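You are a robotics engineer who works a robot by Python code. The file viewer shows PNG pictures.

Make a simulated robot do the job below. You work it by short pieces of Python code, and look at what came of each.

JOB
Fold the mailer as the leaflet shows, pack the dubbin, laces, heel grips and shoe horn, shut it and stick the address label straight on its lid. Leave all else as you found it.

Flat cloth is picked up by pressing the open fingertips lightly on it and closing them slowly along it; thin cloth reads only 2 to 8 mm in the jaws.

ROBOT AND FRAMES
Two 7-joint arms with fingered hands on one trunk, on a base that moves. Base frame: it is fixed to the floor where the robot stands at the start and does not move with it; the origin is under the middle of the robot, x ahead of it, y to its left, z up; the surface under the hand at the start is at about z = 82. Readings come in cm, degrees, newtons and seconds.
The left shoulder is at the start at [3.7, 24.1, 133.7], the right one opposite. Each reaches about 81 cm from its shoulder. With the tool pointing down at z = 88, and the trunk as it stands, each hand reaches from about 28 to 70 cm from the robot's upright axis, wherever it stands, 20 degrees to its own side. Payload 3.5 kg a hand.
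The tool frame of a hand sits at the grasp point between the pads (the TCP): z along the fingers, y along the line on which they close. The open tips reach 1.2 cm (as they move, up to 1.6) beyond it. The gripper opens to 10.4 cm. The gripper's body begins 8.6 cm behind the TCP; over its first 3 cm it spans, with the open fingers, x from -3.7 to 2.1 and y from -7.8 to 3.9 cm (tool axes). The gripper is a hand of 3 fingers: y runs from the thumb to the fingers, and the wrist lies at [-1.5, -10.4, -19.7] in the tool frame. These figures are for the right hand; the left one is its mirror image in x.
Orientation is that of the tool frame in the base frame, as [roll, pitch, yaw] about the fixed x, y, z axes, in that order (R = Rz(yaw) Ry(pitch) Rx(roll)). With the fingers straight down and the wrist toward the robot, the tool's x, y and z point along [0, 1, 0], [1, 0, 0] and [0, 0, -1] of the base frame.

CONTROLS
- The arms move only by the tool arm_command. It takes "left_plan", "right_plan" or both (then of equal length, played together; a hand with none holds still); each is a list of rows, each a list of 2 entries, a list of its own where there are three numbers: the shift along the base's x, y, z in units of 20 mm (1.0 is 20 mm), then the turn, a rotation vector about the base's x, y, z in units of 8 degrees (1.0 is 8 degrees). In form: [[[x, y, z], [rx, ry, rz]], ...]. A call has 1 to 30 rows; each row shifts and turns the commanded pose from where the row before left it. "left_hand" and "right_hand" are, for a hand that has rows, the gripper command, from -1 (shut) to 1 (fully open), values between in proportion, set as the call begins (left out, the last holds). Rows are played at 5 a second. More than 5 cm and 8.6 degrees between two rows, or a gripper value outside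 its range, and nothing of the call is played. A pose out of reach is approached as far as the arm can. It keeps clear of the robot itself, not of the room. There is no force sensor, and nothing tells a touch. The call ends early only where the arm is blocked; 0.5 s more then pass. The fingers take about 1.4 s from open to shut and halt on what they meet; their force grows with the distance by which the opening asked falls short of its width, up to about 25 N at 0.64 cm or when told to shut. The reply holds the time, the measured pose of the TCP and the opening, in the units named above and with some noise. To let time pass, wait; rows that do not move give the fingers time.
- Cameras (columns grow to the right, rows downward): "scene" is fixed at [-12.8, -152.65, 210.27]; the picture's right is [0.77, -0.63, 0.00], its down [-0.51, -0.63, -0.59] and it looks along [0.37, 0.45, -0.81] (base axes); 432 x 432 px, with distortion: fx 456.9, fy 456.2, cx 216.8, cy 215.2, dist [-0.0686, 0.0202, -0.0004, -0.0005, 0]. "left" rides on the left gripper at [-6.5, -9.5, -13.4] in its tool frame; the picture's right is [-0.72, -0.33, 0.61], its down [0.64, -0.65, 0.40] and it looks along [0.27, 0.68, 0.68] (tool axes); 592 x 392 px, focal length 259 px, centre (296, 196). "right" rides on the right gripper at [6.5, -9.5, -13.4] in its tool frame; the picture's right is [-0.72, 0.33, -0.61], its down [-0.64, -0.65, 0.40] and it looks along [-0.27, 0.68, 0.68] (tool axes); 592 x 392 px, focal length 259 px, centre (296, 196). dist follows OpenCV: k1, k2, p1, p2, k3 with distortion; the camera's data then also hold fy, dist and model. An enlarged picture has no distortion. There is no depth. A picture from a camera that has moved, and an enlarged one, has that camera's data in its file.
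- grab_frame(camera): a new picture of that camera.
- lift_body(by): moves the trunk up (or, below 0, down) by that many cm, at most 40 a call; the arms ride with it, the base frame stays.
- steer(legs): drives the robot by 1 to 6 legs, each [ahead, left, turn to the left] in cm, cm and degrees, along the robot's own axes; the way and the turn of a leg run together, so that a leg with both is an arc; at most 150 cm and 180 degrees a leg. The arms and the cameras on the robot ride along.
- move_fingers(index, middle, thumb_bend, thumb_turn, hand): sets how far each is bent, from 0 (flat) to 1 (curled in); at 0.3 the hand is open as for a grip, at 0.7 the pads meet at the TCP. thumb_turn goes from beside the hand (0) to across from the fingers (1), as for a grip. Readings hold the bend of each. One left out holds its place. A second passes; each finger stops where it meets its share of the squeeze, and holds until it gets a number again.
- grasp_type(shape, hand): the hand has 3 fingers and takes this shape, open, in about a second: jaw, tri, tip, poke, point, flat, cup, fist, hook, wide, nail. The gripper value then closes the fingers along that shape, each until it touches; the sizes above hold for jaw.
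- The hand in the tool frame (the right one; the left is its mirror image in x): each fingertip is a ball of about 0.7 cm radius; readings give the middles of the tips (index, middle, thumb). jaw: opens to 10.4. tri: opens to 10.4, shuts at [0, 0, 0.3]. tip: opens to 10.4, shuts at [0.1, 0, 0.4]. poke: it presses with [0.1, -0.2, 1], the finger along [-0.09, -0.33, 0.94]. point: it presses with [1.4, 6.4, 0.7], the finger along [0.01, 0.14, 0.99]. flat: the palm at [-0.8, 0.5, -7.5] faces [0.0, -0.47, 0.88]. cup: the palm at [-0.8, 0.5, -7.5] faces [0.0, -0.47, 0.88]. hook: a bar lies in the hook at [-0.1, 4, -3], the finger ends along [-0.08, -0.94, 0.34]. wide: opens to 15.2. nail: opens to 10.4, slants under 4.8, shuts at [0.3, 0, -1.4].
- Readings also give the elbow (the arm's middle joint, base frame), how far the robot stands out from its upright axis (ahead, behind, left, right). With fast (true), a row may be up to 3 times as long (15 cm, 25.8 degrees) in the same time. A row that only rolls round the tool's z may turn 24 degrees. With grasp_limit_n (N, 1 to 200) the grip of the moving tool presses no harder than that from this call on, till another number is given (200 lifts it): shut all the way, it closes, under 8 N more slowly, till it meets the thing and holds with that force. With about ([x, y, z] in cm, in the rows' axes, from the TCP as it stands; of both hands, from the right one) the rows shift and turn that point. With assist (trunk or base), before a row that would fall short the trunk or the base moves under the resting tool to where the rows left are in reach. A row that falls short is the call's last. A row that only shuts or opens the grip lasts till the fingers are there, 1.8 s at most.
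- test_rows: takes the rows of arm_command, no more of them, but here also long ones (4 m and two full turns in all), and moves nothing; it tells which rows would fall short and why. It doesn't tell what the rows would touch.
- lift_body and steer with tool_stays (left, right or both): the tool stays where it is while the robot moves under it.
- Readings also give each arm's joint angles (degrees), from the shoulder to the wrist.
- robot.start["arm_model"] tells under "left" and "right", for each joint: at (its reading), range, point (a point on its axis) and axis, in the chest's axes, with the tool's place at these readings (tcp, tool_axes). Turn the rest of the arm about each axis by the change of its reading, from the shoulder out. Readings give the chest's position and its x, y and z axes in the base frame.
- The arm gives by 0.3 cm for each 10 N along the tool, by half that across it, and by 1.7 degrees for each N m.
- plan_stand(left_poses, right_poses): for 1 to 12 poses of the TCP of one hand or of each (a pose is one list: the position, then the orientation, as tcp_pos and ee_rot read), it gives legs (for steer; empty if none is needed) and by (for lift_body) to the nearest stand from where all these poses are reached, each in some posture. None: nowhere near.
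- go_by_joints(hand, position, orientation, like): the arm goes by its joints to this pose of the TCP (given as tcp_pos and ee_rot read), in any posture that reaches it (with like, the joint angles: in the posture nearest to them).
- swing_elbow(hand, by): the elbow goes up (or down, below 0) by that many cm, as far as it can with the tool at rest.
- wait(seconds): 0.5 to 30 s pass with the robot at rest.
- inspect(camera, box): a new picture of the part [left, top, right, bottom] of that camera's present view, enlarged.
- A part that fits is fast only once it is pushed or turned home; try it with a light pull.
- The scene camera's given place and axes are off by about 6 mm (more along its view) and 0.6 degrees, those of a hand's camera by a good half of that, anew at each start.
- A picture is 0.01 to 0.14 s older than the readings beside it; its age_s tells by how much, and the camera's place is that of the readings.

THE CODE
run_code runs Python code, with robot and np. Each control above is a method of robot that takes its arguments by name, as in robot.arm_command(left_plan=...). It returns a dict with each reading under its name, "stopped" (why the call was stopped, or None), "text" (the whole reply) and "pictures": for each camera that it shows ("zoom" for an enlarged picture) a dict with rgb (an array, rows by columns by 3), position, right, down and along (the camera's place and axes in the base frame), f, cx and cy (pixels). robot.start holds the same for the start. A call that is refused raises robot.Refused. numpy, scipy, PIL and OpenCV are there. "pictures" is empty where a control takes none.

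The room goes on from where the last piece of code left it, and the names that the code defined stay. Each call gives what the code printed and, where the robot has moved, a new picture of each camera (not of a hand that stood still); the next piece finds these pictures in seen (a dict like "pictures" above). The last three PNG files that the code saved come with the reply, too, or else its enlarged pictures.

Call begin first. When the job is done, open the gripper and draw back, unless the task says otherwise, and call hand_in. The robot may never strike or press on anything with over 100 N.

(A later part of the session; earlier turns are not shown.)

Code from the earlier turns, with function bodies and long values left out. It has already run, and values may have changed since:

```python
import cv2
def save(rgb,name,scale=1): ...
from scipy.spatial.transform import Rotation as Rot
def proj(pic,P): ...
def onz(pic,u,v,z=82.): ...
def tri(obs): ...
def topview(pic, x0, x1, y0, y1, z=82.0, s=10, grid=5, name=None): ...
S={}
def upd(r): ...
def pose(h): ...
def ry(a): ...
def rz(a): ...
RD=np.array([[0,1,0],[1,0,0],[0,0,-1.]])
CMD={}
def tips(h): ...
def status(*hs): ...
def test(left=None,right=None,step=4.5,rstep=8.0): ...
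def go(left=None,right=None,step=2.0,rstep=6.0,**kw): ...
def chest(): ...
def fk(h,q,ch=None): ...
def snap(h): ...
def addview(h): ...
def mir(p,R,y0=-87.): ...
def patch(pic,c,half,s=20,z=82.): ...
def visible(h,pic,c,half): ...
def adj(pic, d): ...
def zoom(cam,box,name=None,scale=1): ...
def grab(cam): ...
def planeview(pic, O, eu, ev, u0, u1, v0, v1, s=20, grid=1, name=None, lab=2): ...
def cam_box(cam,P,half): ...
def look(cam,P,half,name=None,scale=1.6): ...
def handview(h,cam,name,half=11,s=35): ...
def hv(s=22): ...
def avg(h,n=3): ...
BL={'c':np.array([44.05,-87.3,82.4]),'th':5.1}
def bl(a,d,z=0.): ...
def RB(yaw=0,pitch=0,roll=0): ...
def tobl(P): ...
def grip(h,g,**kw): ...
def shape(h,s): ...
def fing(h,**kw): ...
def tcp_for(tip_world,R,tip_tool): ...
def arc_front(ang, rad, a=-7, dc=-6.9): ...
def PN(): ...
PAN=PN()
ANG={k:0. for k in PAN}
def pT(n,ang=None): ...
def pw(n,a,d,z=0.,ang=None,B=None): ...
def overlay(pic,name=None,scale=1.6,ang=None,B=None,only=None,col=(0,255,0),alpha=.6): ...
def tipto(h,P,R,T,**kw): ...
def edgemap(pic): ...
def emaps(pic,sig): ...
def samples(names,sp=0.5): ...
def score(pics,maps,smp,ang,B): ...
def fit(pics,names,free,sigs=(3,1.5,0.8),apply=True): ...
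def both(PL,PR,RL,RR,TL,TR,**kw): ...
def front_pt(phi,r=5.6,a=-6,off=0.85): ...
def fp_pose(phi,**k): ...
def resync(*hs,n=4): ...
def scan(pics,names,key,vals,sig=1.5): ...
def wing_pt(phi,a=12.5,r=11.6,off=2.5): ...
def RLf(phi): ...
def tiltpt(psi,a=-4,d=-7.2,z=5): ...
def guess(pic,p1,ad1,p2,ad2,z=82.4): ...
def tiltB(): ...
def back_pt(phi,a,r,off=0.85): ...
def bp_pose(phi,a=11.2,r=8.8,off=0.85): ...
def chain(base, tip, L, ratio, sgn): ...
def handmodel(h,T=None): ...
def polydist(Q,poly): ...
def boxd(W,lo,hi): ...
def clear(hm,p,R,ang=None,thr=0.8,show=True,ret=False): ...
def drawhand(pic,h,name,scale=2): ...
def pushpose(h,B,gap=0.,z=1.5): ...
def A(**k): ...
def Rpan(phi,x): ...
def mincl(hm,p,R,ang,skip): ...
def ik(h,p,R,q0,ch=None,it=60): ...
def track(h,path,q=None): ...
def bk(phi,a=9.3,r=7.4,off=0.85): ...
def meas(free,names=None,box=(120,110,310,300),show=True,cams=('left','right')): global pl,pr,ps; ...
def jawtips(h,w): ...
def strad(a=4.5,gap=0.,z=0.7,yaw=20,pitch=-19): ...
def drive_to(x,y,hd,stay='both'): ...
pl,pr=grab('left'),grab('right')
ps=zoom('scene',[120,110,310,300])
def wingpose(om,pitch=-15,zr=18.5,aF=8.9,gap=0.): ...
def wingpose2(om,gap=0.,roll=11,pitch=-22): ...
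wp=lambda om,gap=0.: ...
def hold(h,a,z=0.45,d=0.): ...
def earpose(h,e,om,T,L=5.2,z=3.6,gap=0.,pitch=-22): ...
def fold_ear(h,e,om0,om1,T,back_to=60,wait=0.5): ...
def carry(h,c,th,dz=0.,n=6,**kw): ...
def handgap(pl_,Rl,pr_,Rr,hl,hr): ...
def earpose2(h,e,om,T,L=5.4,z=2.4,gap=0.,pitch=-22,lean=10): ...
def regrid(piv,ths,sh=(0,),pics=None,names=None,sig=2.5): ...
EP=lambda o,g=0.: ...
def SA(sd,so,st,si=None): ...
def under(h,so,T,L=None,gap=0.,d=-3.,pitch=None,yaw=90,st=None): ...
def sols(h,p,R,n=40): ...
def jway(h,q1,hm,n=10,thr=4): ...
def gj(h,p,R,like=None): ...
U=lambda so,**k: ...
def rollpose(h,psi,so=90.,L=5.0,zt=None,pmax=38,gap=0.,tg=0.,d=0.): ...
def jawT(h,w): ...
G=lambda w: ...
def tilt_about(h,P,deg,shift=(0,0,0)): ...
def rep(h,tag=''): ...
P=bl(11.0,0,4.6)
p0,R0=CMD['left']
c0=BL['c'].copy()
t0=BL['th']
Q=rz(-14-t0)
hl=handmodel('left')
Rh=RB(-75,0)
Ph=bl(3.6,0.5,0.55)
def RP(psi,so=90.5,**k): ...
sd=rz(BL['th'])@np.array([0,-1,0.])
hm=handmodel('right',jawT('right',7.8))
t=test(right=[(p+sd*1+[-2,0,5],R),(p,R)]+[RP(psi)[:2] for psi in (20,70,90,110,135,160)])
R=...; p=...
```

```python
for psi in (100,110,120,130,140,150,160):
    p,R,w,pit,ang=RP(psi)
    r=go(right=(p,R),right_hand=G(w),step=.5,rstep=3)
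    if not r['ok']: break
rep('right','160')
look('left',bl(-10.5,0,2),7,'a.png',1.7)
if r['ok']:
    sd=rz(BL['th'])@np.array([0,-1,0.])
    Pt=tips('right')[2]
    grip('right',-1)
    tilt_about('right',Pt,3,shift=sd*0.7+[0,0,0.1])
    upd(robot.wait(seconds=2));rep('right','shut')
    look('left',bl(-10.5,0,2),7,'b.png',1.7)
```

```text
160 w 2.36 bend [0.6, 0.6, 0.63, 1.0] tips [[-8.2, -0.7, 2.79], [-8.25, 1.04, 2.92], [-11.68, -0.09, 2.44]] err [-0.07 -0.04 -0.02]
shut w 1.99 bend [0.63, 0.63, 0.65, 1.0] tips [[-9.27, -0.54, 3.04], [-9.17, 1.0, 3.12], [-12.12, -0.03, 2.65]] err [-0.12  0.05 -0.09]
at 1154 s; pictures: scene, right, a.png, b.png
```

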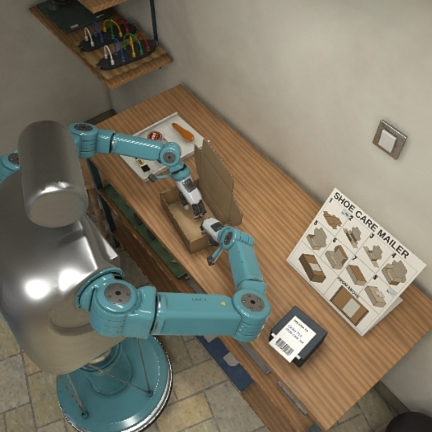

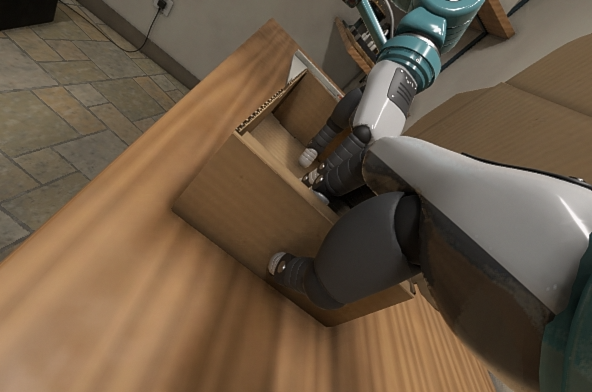

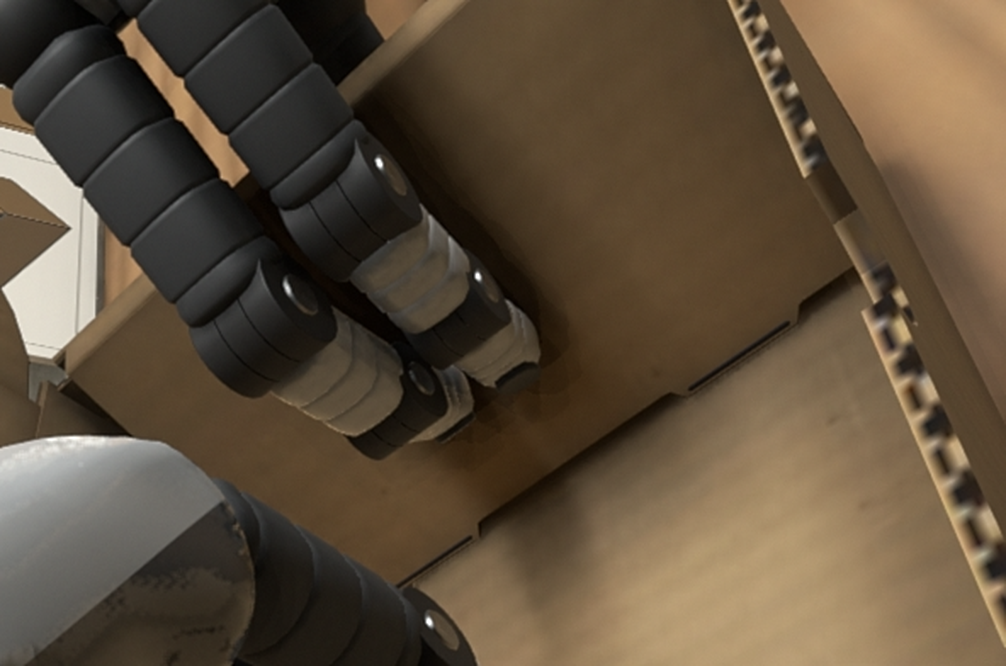

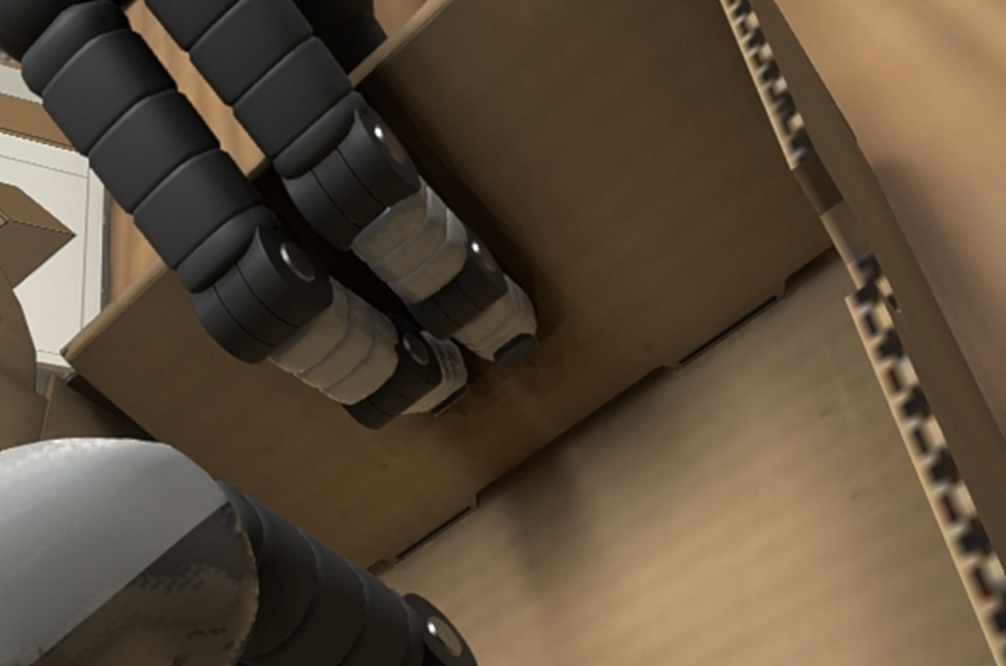

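```python
Pt=tips('right')[2]
fing('right',index=0.85,middle=0.85,thumb_bend=0.85);rep('right','fing')
for i in range(4):
    if S['right_width']<0.8: break
    tilt_about('right',Pt,2.0,shift=sd*0.08)
    upd(robot.wait(seconds=1));rep('right',i)
look('left',bl(-10.5,0,2),7,'b.png',1.7)
```

```text
fing w 1.15 bend [0.64, 0.64, 0.68, 1.0] tips [[-9.52, -0.6, 2.93], [-9.46, 1.28, 3.15], [-12.06, 0.13, 2.56]] err [-0.13  0.14 -0.01]
0 w 1.06 bend [0.64, 0.65, 0.69, 1.0] tips [[-9.54, -0.74, 2.91], [-9.49, 1.14, 3.13], [-12.0, -0.07, 2.46]] err [-0.06  0.   -0.13]
1 w 0.59 bend [0.67, 0.68, 0.7, 1.0] tips [[-10.12, -0.63, 3.03], [-10.11, 1.22, 3.18], [-12.08, 0.06, 2.53]] err [-0.2   0.05 -0.1 ]
at 1162 s; pictures: scene, right, b.png
```

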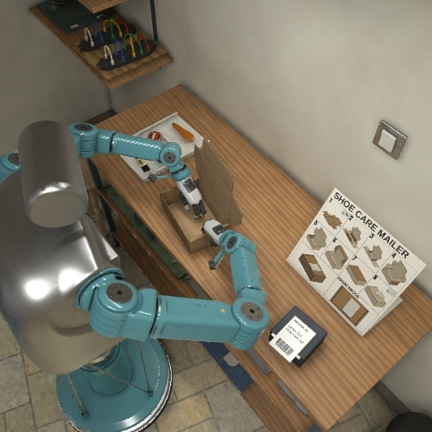

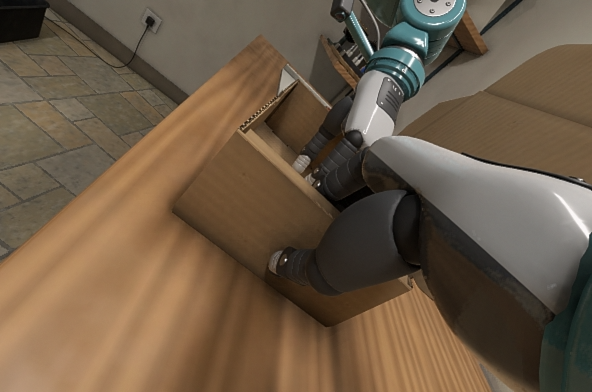

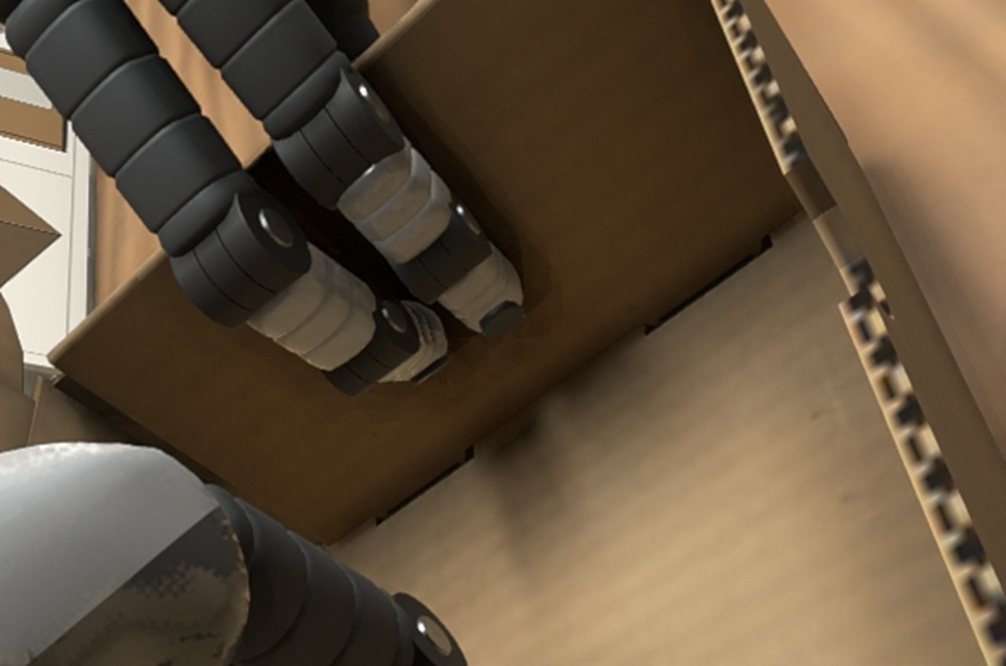

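```python
Pt=tips('right')[2]
tilt_about('right',Pt,-8,shift=[0,0,-0.05]);rep('right')
grip('right',G(1.5));upd(robot.wait(seconds=1.5))
grip('right',G(4));upd(robot.wait(seconds=1.5));rep('right','4')
look('left',bl(-10.5,0,2),7,'a.png',1.7)
ANG.update(soR=90,stR=90,siR=90,feR=90,beR=90)
p,R=CMD['right'];go(right=(p+[0,0,9],R),step=1.5)
p,R=CMD['left'];go(left=(p+[0,0,11],R),step=1.5)
meas(['x','y','th','front','back'],show=False)
save(pr['rgb'],'b.png',1.7);overlay(ps,'c.png',2)
```

```text
w 0.57 bend [0.68, 0.69, 0.7, 1.0] tips [[-10.0, -0.65, 2.8], [-10.0, 1.16, 2.98], [-11.93, -0.02, 2.5]] err [-0.04  0.02  0.02]
4 w 3.96 bend [0.55, 0.55, 0.55, 1.0] tips [[-8.55, -0.64, 2.89], [-8.54, 1.15, 2.9], [-13.93, 0.1, 2.21]] err [-0.24  0.02 -0.07]
fit [ 39.56 -77.97  82.4 ] -11.2 {'front': np.float64(88.9), 'back': np.float64(85.9)}
at 1175 s; pictures: scene, right, left, a.png, b.png, c.png
```

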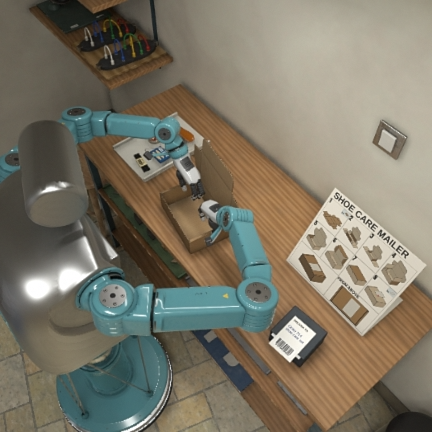

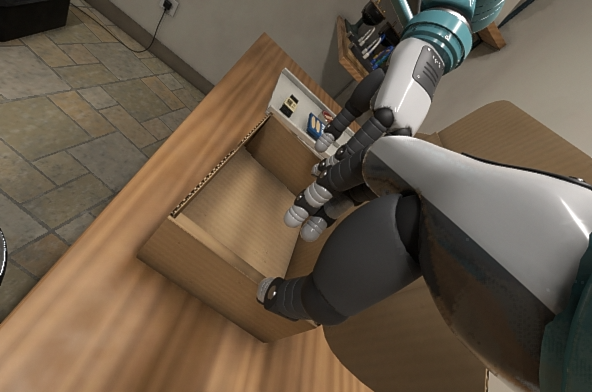

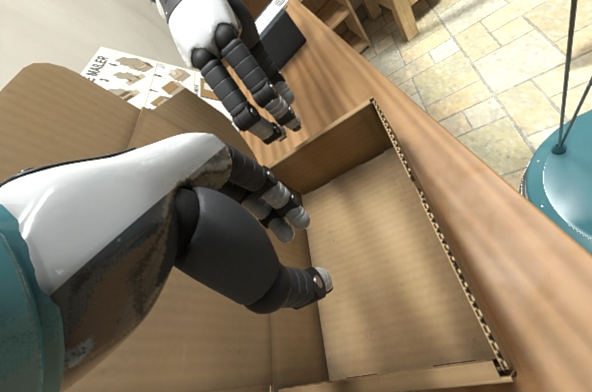

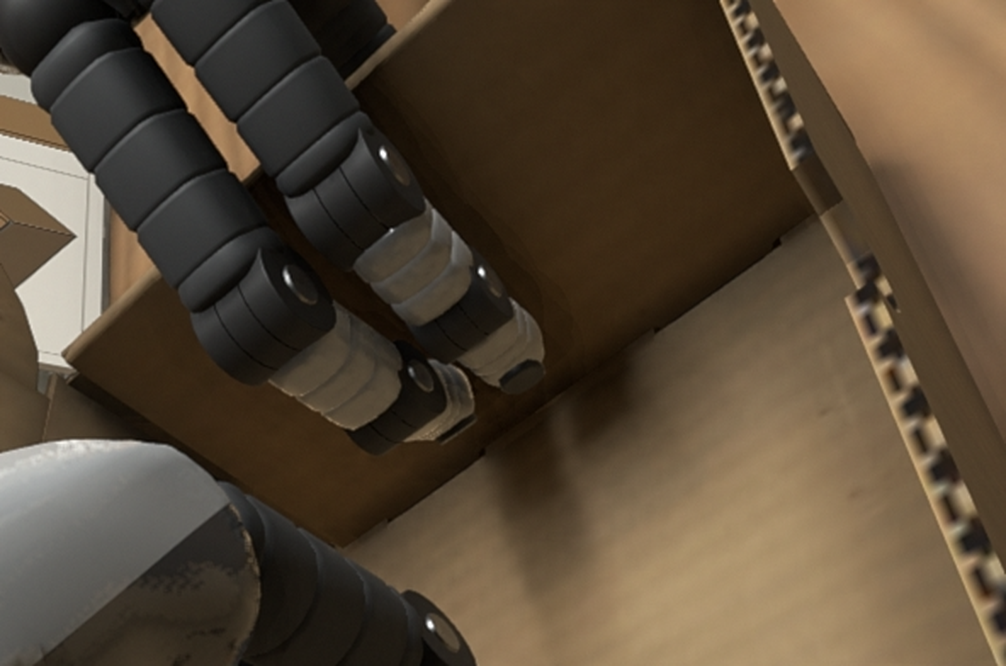

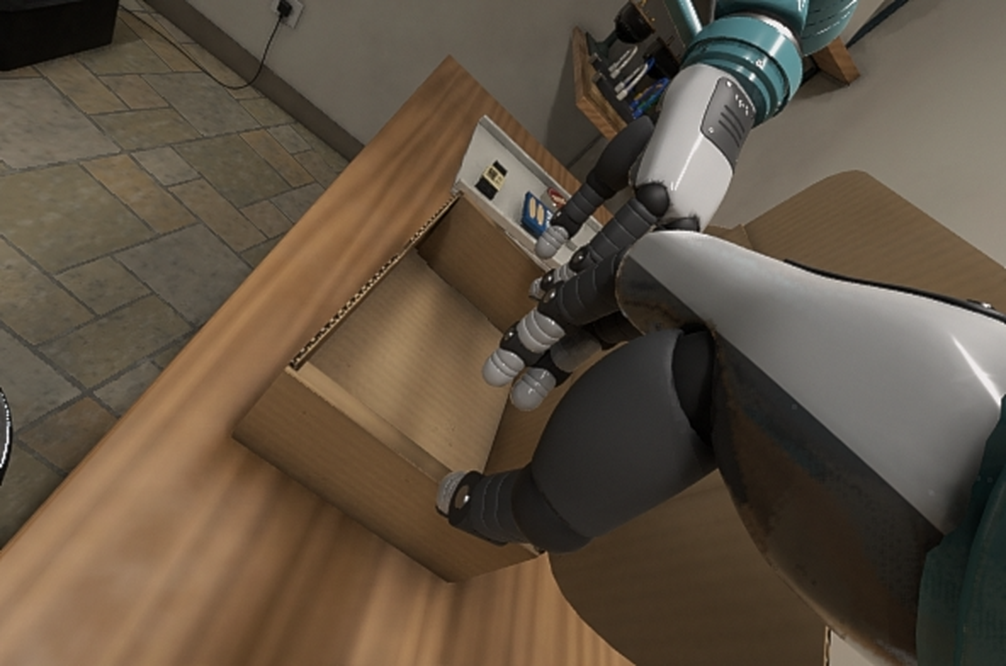

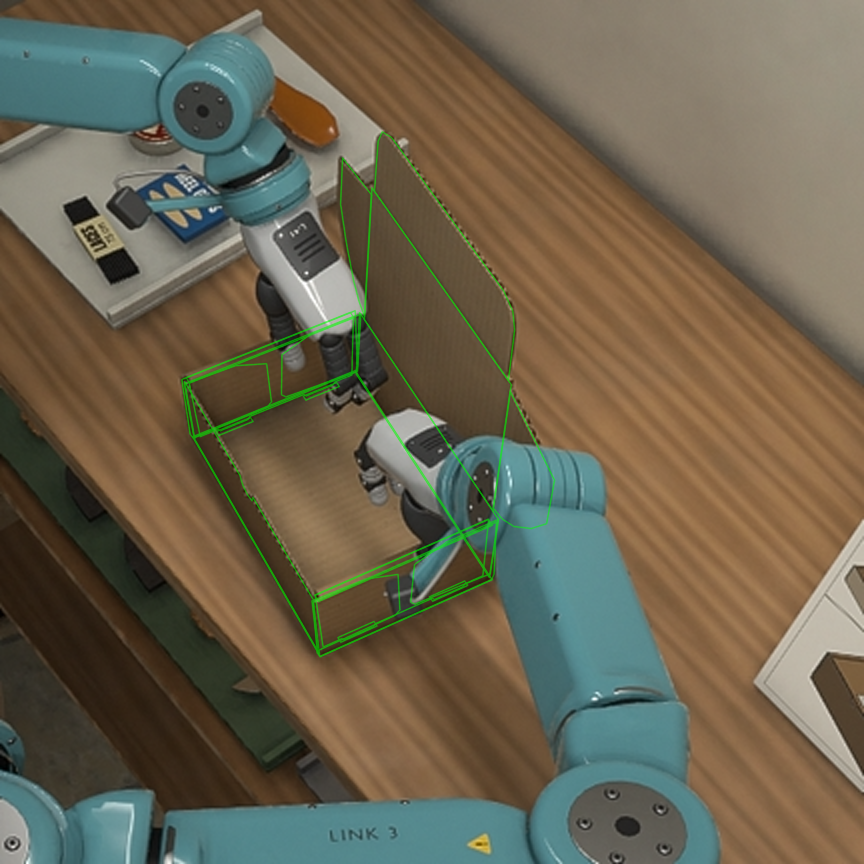

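```python
hr=handmodel('right');hl=handmodel('left')
p,R=CMD['right']
path=[(p+[-3,-5,4],R),(np.array([27,-104,100.]),rz(60)@ry(-15)@RD)]
for q,R_ in path: print(clear(hr,q,R_,thr=3))
t=test(right=path);print(t)
if 'every row' in t: go(right=path,step=2.5)
p,R=CMD['left']
path=[(p+[-2,6,4],R),(np.array([40,-56,100.]),rz(-50)@ry(-5)@RD),(np.array([45,-48,100.]),rz(-20)@ry(-5)@RD)]
for q,R_ in path: print(clear(hl,q,R_,thr=3))
t=test(left=path);print(t)
if 'every row' in t: go(left=path,step=2.5,left_hand=1)
drive_to(-5,-66,0);resync('left','right',n=2)
status()
```

```text
every row is in reach
right fingertips at the last pose, as now bent (base frame): [[27.8, -101.5, 100.3], [29.3, -102.4, 100.3], [25.8, -106.5, 98.9]]



every row is in reach
left fingertips at the last pose, as now bent (base frame): [[47.1, -49.4, 99.8], [47.6, -47.9, 99.8], [42.9, -47.3, 99.5]]
base [-5.36, -66.05, -0.0] chest [-0.99, -66.06, 121.8]
left p [ 45.09 -48.42 100.07] err [0.01 0.   0.  ] roterr [0. 0. 0.] w 9.8 bend [0.31, 0.3, 0.08, 0.97] 
   tips [[50.43, -50.98, 100.34], [51.09, -49.36, 100.22], [39.49, -46.41, 99.45]] 
   q [78.6, 55.1, -74.4, 121.9, 50.3, -66.6, 49.9] elbow [19.65, -18.84, 116.23]
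right p [  26.99 -104.38   99.96] err [0. 0. 0.] roterr [-0.02  0.07  0.05] w 3.96 bend [0.55, 0.55, 0.55, 1.0] 
   tips [[27.77, -101.7, 100.24], [29.32, -102.58, 100.24], [25.78, -106.65, 99.0]] 
   q [101.1, 110.5, -103.7, 117.7, 133.1, -56.1, -71.2] elbow [-6.96, -119.57, 120.13]
at 1187 s; pictures: scene, right, left
```

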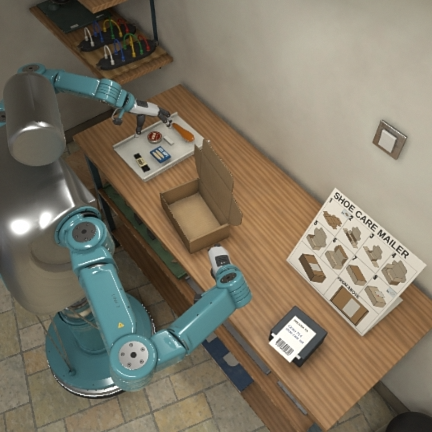

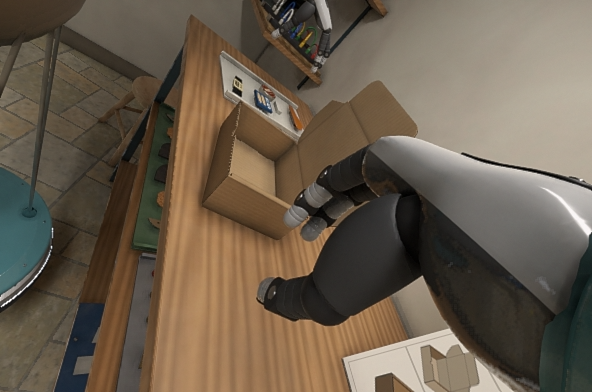

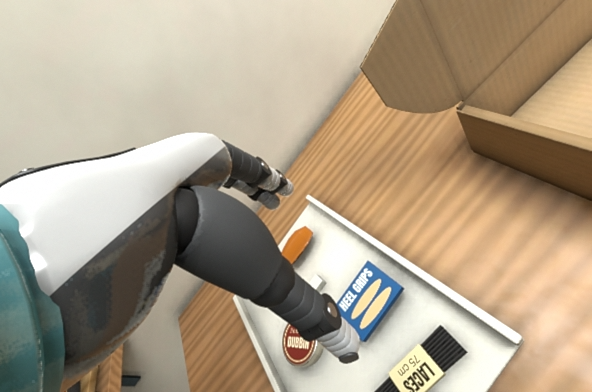

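```python
go(left=(np.array([50,-33,97.]),rz(-10)@ry(-3)@RD),step=2.5);upd(robot.wait(seconds=.5))
v1=grab('left');v1z=look('left',[45,-44,83.5],10,None)
go(left=(np.array([64,-31,96.]),rz(-10)@ry(-3)@RD),step=2.5);upd(robot.wait(seconds=.5))
v2=grab('left');v2z=look('left',[59,-40,83.5],9,None)
sz=zoom('scene',[110,105,215,185])
topview(v1z,34,58,-54,-30,z=83.6,s=36,grid=2,name='a.png')
topview(v2z,47,69,-52,-28,z=83.2,s=36,grid=2,name='b.png')
topview(sz,34,69,-55,-28,z=83.6,s=26,grid=2,name='c.png');
```

```text
at 1195 s; pictures: scene, left, a.png, b.png, c.png
```

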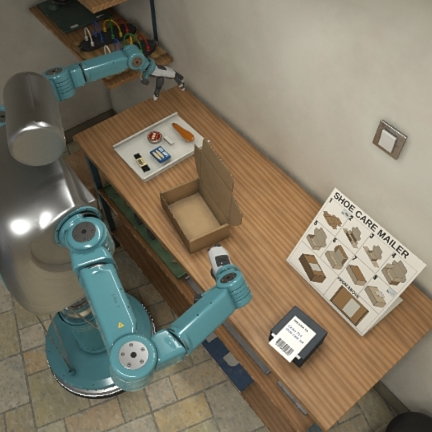

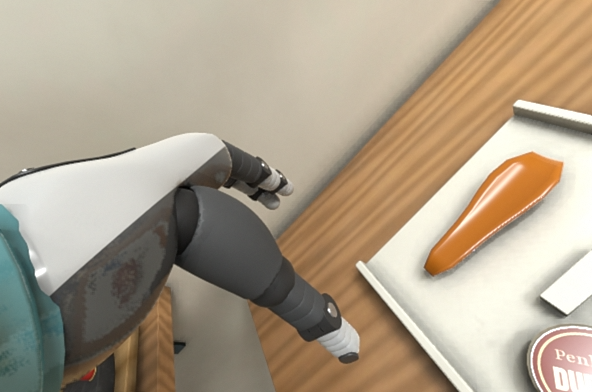

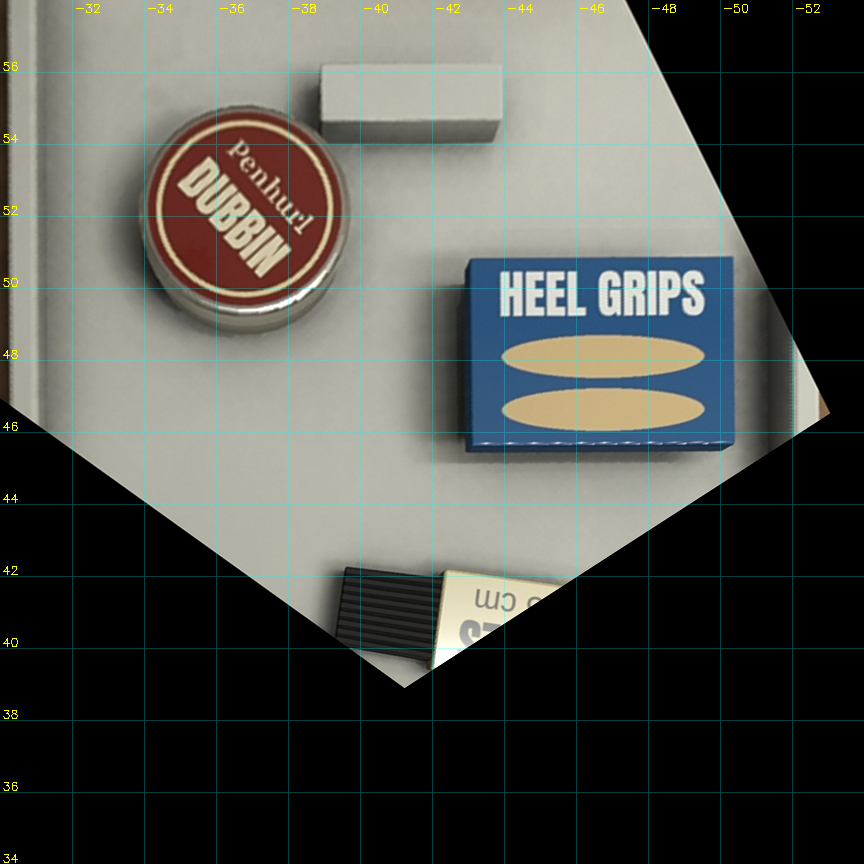

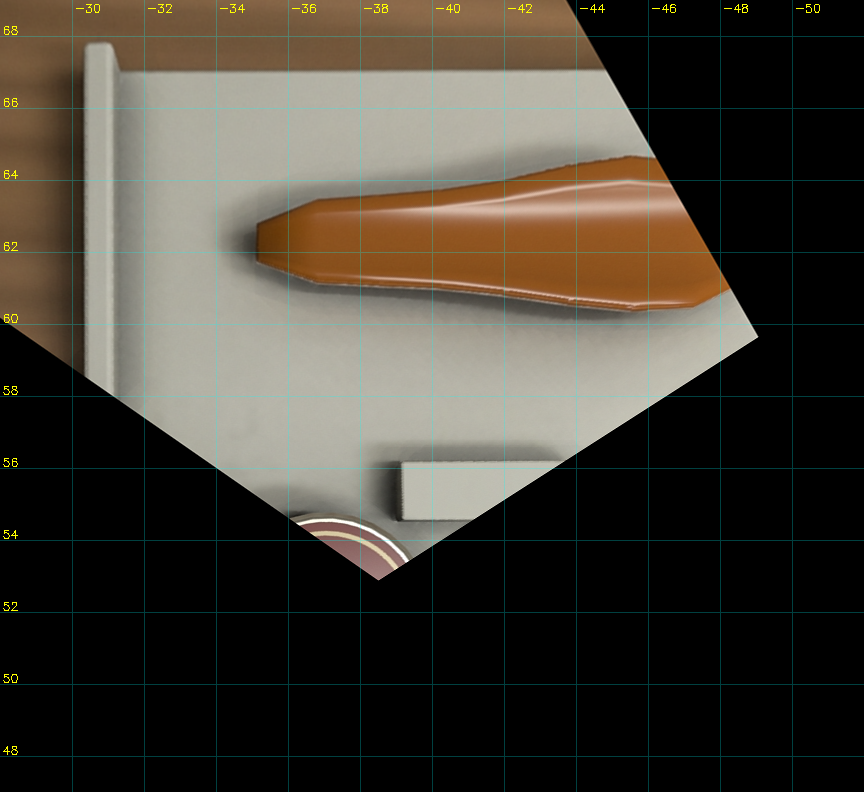

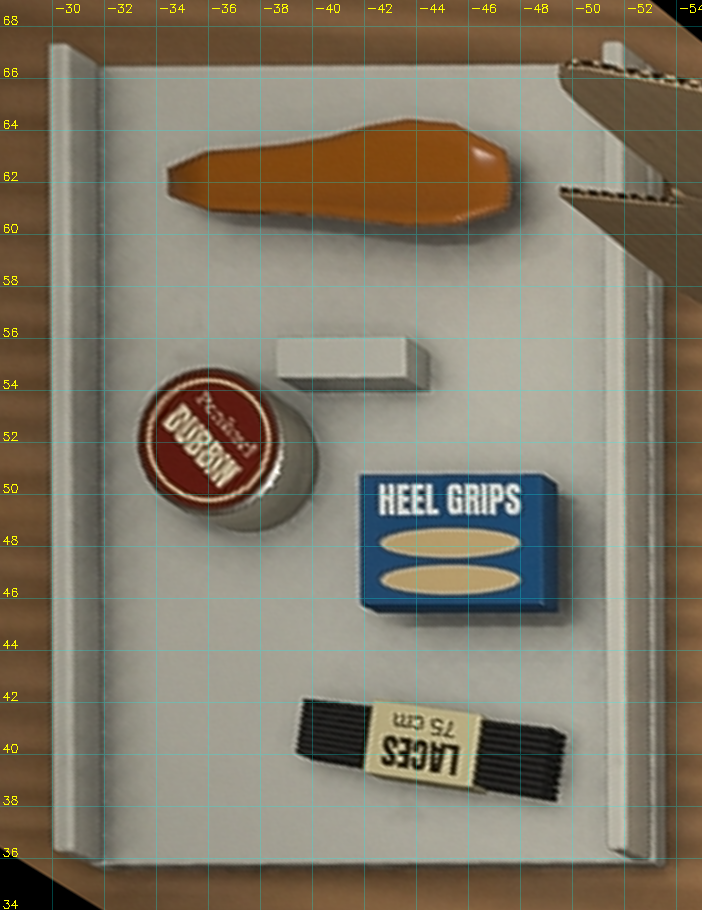

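```python
rz_=look('right',[54,-44,84],11,'a.png',1.7)
p1=np.array([44,-36,93.]);R1=rz(-5)@ry(-45)@RD
hl=handmodel('left');print(clear(hl,p1,R1,thr=5))
t=test(left=[(np.array([52,-33,97.]),rz(-10)@ry(-25)@RD),(p1,R1)]);print(t)
if 'every row' in t:
    go(left=[(np.array([52,-33,97.]),rz(-10)@ry(-25)@RD),(p1,R1)],step=2.5);upd(robot.wait(seconds=.5))
    v3=look('left',[48,-45,84],6,'b.png',1.7);v4=look('left',[62,-42,84],8,'c.png',1.7);print(v3['position'])
```

```text
TRAY-ttip:2.83 TRAY-t2:3.36
every row is in reach
left fingertips at the last pose, as now bent (base frame): [[48.3, -37.0, 96.8], [48.5, -35.3, 96.7], [39.8, -35.6, 88.6]]
[ 27.53 -41.29  95.79]
at 1201 s; pictures: scene, left, a.png, b.png, c.png
```

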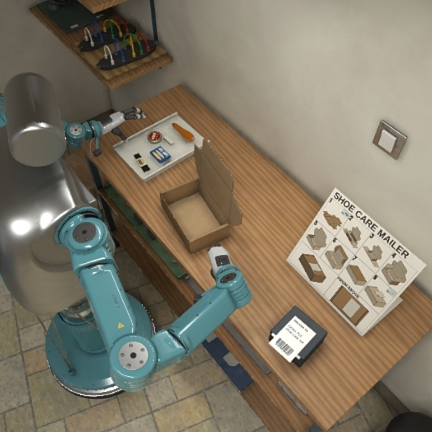

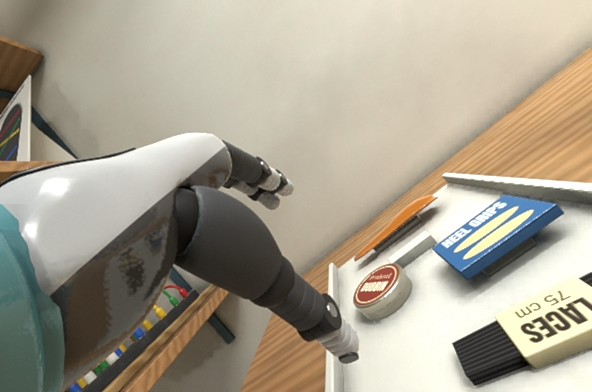

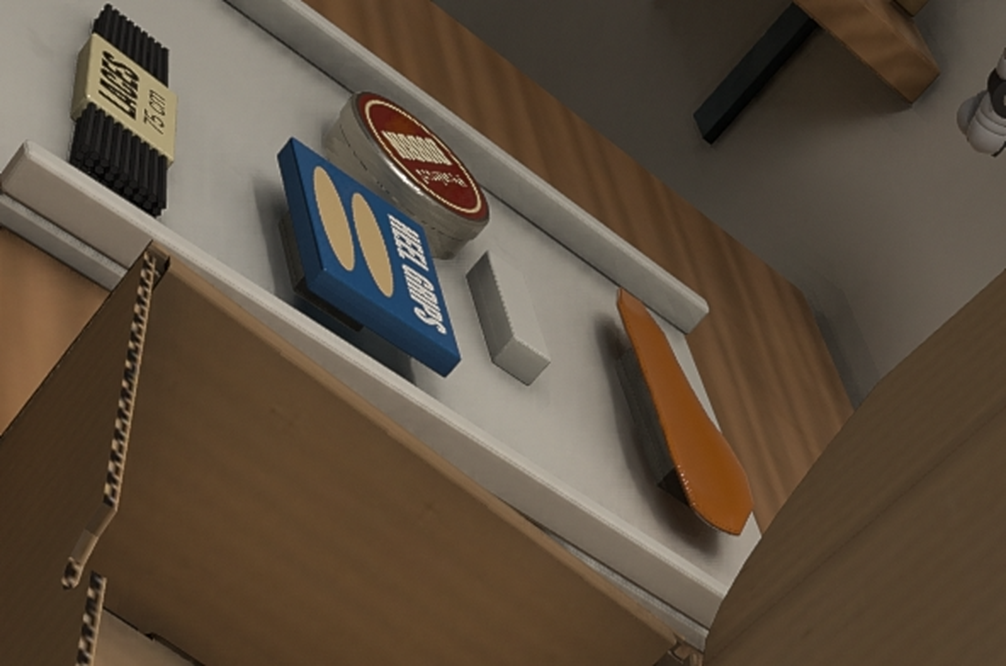

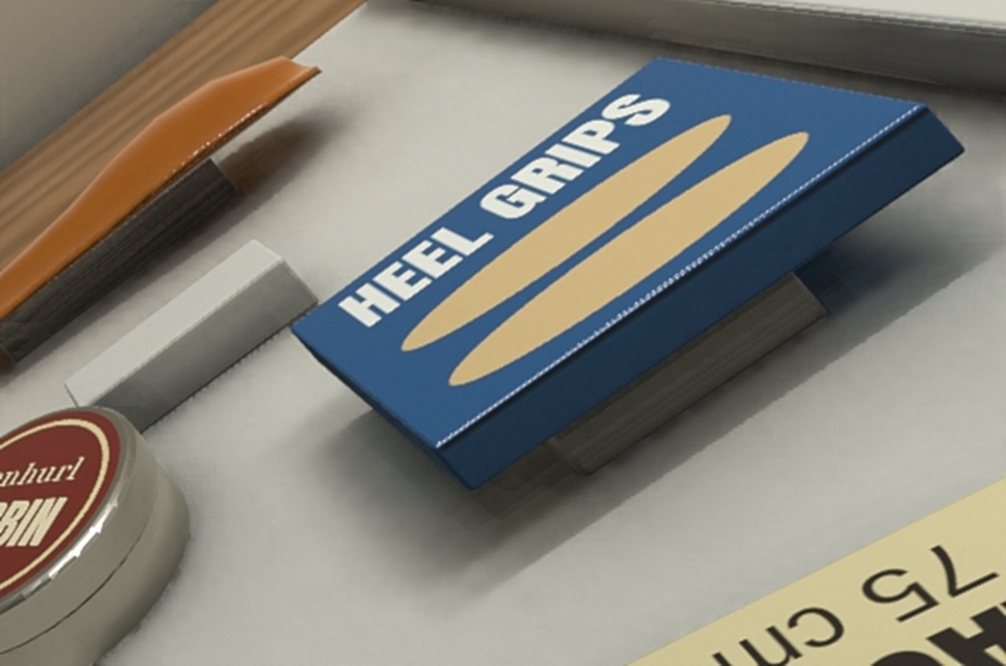

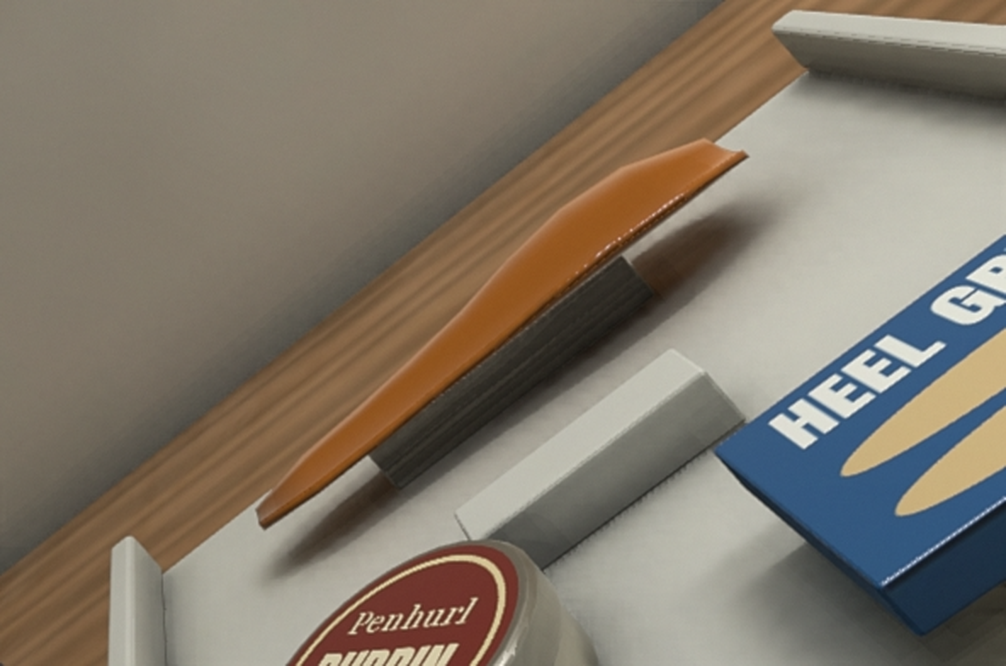

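```python
def ob(pic,x,y,z): u=proj(pic,np.array([x,y,z]));return (pic,u[0],u[1])
def px(pic,u,v,s=1.7): return (pic,u/s,v/s)
for nm,o in {'hgFL':[px(v3,438,447),ob(v1z,45.7,-43.05,83.6),ob(sz,45.7,-41.85,83.6)],
 'hgFR':[px(v3,922,102),ob(v1z,45.7,-50.35,83.6),ob(sz,45.7,-48.8,83.6)],
 'hgBR':[px(v3,660,58),ob(v1z,50.88,-50.35,83.6),ob(sz,50.8,-48.8,83.6)],
 'hgBL':[px(v3,291,328),ob(v1z,50.85,-43.05,83.6),ob(sz,50.8,-41.85,83.6)],
 'hgFLbot':[px(v3,472,489),ob(v1z,45.45,-42.9,83.6)],
 'hornTipN':[px(v4,263,527),ob(v2z,61.7,-35.1,83.2),ob(sz,61.55,-34.45,83.6)],
 'hornTipF':[px(v4,256,507),ob(v2z,62.8,-35.15,83.2),ob(sz,62.5,-34.45,83.6)],
 'hornEndN':[px(v4,747,155),ob(sz,61.1,-47.55,83.6)],
 'hornEndF':[px(v4,702,139),ob(sz,63.0,-47.55,83.6)],
 'blockbot':[px(v4,746,421),ob(v1z,54.05,-43.65,83.6),ob(sz,54.0,-44.5,83.6)],
 'blocktop':[px(v4,708,372),ob(v1z,54.65,-43.9,83.6),ob(sz,54.5,-43.6,83.6)],
 'tin':[ob(v1z,52.2,-36.8,83.6),ob(sz,52.15,-36.05,83.6)],
 'lace':[ob(v1z,42.25,-39.6,83.6),ob(sz,42.12,-39.7,83.6)],
 'band':[ob(v1z,42.15,-42.35,83.6),ob(sz,42.05,-42.3,83.6)]}.items():
    P,e=tri(o);print(nm,P.round(2),np.round(e,2))
print(tri([px(v4,400,488),ob(v2z,61.6,-38,83.2)])[0], onz(v4,400/1.7,488/1.7,82.7),onz(v4,652/1.7,294/1.7,82.7),onz(v3,588/1.7,475/1.7,82.7),onz(v3,826/1.7,310/1.7,82.7))
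planeview(v4,[61.2,0,0],[0,-1,0],[0,0,1],33,50,81.5,86.5,s=55,grid=1,name='a.png',lab=1)
v5=look('left',[40.3,-44.5,83.3],7,'b.png',1.7)
topview(v5,36,45,-52,-37,z=83.6,s=55,grid=1,name='c.png');
```

```text
hgFL [ 45.27 -42.88  84.85] [0.11 0.13 0.12]
hgFR [ 45.26 -49.78  84.92] [0.1  0.12 0.14]
hgBR [ 50.24 -49.8   84.87] [0.07 0.08 0.06]
hgBL [ 50.25 -42.87  84.84] [0.08 0.08 0.06]
hgFLbot [ 45.32 -42.88  84.16] [0.09 0.09]
hornTipN [ 61.25 -35.11  84.25] [0.06 0.08 0.09]
hornTipF [ 62.21 -35.15  84.37] [0.03 0.13 0.14]
hornEndN [ 60.7  -48.12  84.38] [0.05 0.05]
hornEndF [ 62.59 -48.1   84.52] [0.17 0.17]
blockbot [ 54.41 -43.88  82.93] [0.07 0.08 0.05]
blocktop [ 54.35 -43.91  84.02] [0.1  0.11 0.06]
tin [ 51.74 -36.83  84.47] [0.02 0.02]
lace [ 42.22 -39.6   83.49] [0.04 0.04]
band [ 42.09 -42.33  83.64] [0.05 0.05]
[ 61.71 -38.03  82.88] [ 62.18 -37.99  82.7 ] [ 62.33 -45.01  82.7 ] [ 46.45 -44.34  82.7 ] [ 46.54 -47.96  82.7 ]
at 1203 s; pictures: a.png, b.png, c.png
```

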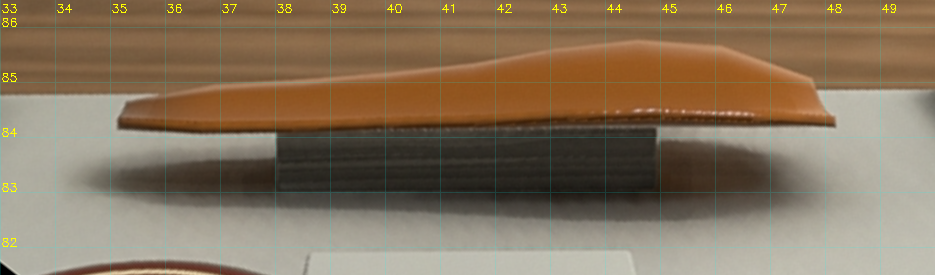

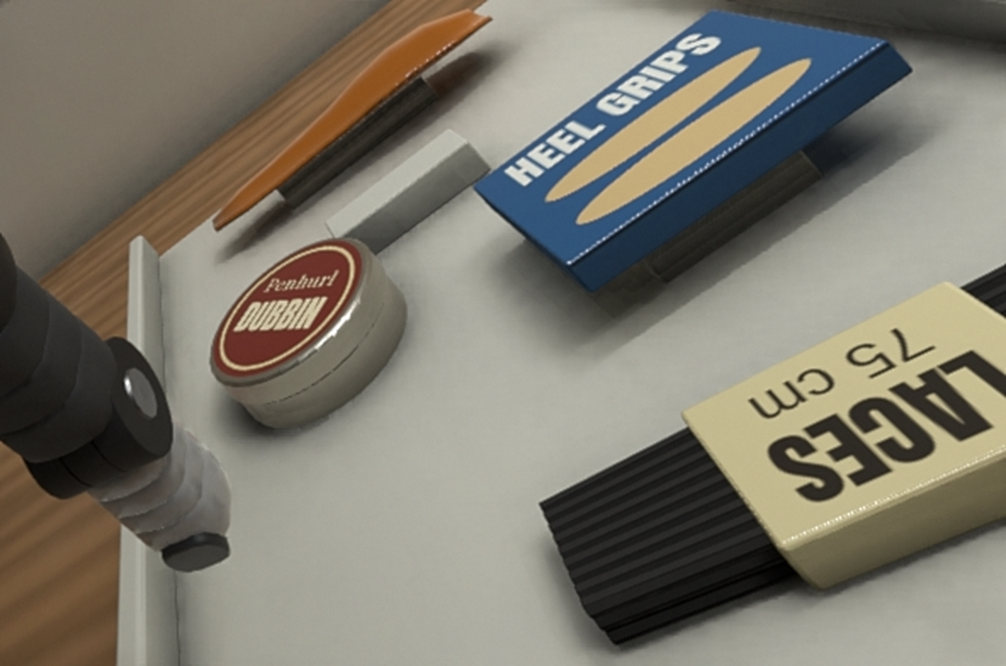

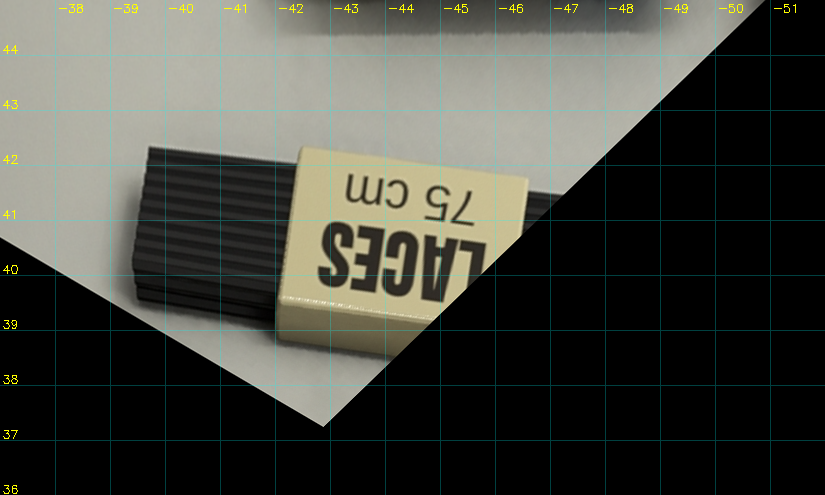

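```python
def mind(h,w,p,R,names=('front','back','lid','tuck','siL','siR','stL','stR','wL','wR')):
    hm=handmodel(h,jawT(h,w));res=clear(hm,p,R,ret=True);k=min(names,key=lambda k:res[k].min());return round(res[k].min(),1),k
for w in (3.8,6.0,6.5):
    for pit in (-8,0,8,15):
        ok=[d for d in np.arange(-5,5.1,.25) if mind('left',w,bl(0,d,1.25),RB(0,pit))[0]>0.3]
        print('along d: w',w,'pitch',pit,(min(ok),max(ok)) if ok else None)
    ok=[a for a in np.arange(-9,9.1,.25) if mind('left',w,bl(a,0,1.25),RB(-90,0))[0]>0.3];print('along a: w',w,(min(ok),max(ok)))
print(test(left=[(bl(-5,1,14),RB(0,0)),(bl(-5,1,1.3),RB(0,0))]))
print(test(left=[(np.array([61.7,-41.5,92]),RD),(np.array([61.7,-41.5,84.8]),RD)]))
```

```text
along d: w 3.8 pitch -8 (np.float64(-1.5), np.float64(1.75))
along d: w 3.8 pitch 0 (np.float64(-2.25), np.float64(1.0))
along d: w 3.8 pitch 8 (np.float64(-2.75), np.float64(0.5))
along d: w 3.8 pitch 15 (np.float64(-3.25), np.float64(0.0))
along a: w 3.8 (np.float64(-4.25), np.float64(5.75))
along d: w 6.0 pitch -8 (np.float64(-1.5), np.float64(1.0))
along d: w 6.0 pitch 0 (np.float64(-2.0), np.float64(0.5))
along d: w 6.0 pitch 8 (np.float64(-2.0), np.float64(0.0))
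along d: w 6.0 pitch 15 (np.float64(-2.25), np.float64(-0.5))
along a: w 6.0 (np.float64(-9.0), np.float64(5.5))
along d: w 6.5 pitch -8 (np.float64(-1.5), np.float64(1.0))
along d: w 6.5 pitch 0 (np.float64(-1.75), np.float64(0.25))
along d: w 6.5 pitch 8 (np.float64(-1.75), np.float64(-0.25))
along d: w 6.5 pitch 15 (np.float64(-2.0), np.float64(-0.5))
along a: w 6.5 (np.float64(-9.0), np.float64(5.5))
every row is in reach
left fingertips at the last pose, as now bent (base frame): [[45.2, -84.8, 83.3], [45.5, -83.1, 83.2], [33.7, -81.9, 83.5]]
every row is in reach
left fingertips at the last pose, as now bent (base frame): [[67.5, -42.1, 84.3], [67.5, -40.4, 84.2], [55.6, -41.5, 84.6]]
at 1205 s; pictures: scene
```

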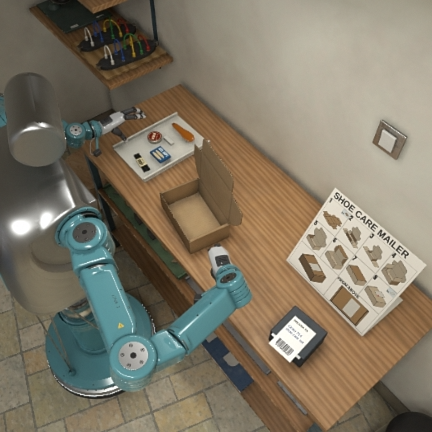

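```python
for yw in (-45,-60,-75,-90):
    P=bl(-4.0,3.2,1.3);R=RB(yw,0)
    print(yw,mind('left',6.4,P,R),mind('left',6.4,P+[0,0,5],R),mind('left',6.4,P+[0,0,11],R),test(left=[(P+[0,0,11],R),(P,R)]).split('\n')[0][:90])
Rt=rz(0)@RD;Pt=np.array([51.74,-36.95,84.15])
go(left=[(np.array([48,-36,96.]),rz(-3)@ry(-20)@RD),(Pt+[0,0,5],Rt)],left_hand=G(7.2),step=2.5)
upd(robot.wait(seconds=1))
pic=grab('left');im=cv2.resize(pic['rgb'],None,fx=1.8,fy=1.8)
for t in np.linspace(0,6.28,40):
    u=proj(pic,np.array([51.74+2.75*np.cos(t),-36.83+2.75*np.sin(t),84.47]))*1.8;cv2.circle(im,tuple(u.astype(int).tolist()),1,(0,255,0),-1)
save(im,'a.png');status('left')
```

```text
-45 (np.float64(-1.0), 'back') (np.float64(-1.1), 'lid') (np.float64(-0.7), 'lid') every row is in reach
-60 (np.float64(-0.5), 'back') (np.float64(-0.1), 'lid') (np.float64(0.3), 'lid') every row is in reach
-75 (np.float64(0.5), 'siR') (np.float64(1.1), 'lid') (np.float64(1.5), 'lid') every row is in reach
-90 (np.float64(-1.0), 'lid') (np.float64(-0.6), 'tuck') (np.float64(0.8), 'tuck') every row is in reach
left p [ 51.74 -36.92  89.03] err [ 0.    0.03 -0.12] roterr [-0.2  0.2 -0.1] w 7.1 bend [0.42, 0.43, 0.44, 0.99] 
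   tips [[56.04, -37.59, 88.58], [55.97, -35.8, 88.59], [47.33, -36.84, 88.89]] 
   q [59.8, 52.3, -63.0, 96.6, 42.8, -61.3, 45.9] elbow [18.23, -20.12, 110.32]
at 1211 s; pictures: scene, left, a.png
```

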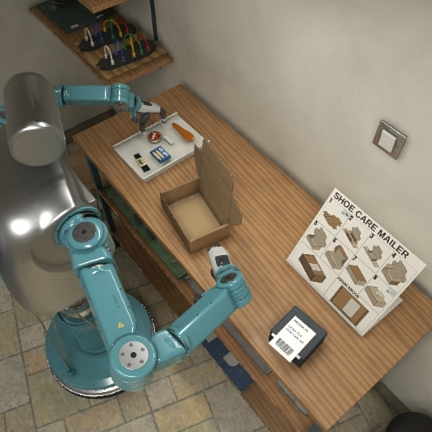

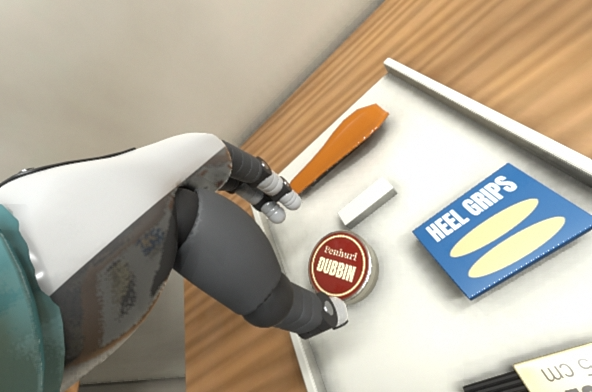

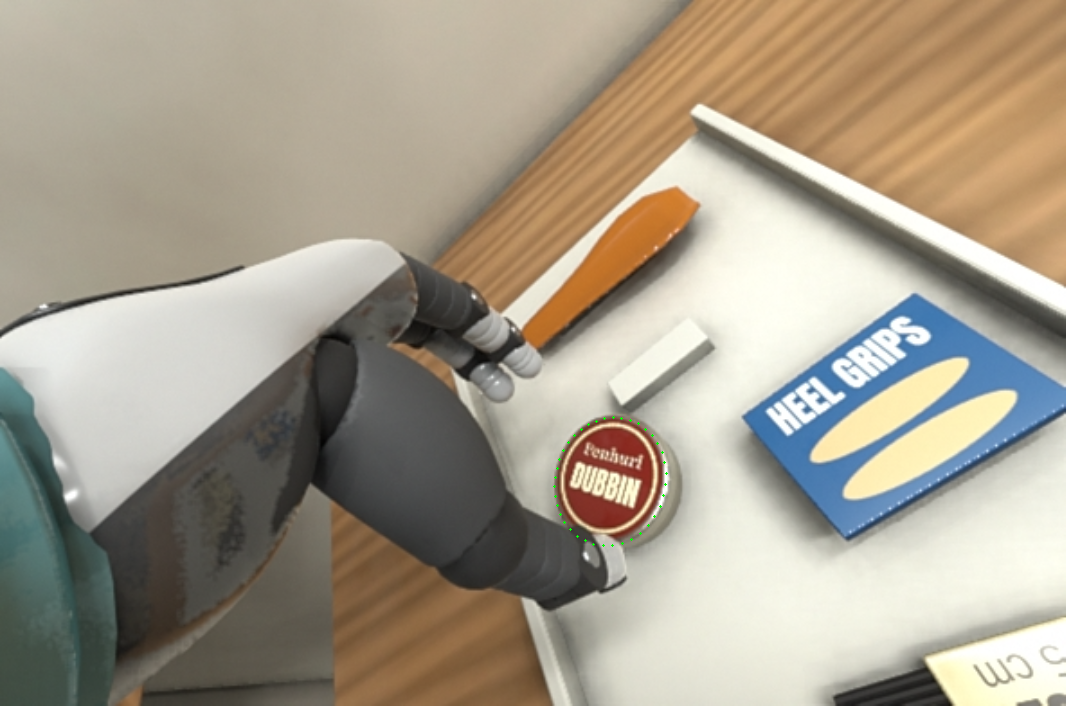

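```python
go(left=(Pt+[0,0,0.1],Rt),step=1)
grip('left',-1,grasp_limit_n=12);upd(robot.wait(seconds=1.5))
print(S['left_width'],tips('left').round(2),pose('left')[0])
go(left=(Pt+[0,0,4],Rt),step=.8);upd(robot.wait(seconds=.5))
print(S['left_width']);look('left',Pt+[0,0,3.5],6,'a.png',1.6);
```

```text
4.84 [[ 54.73 -37.65  83.65]
 [ 54.85 -35.96  83.7 ]
 [ 48.38 -37.05  83.84]] [ 51.63 -37.07  84.09]
4.78
at 1217 s; pictures: scene, left, a.png
```

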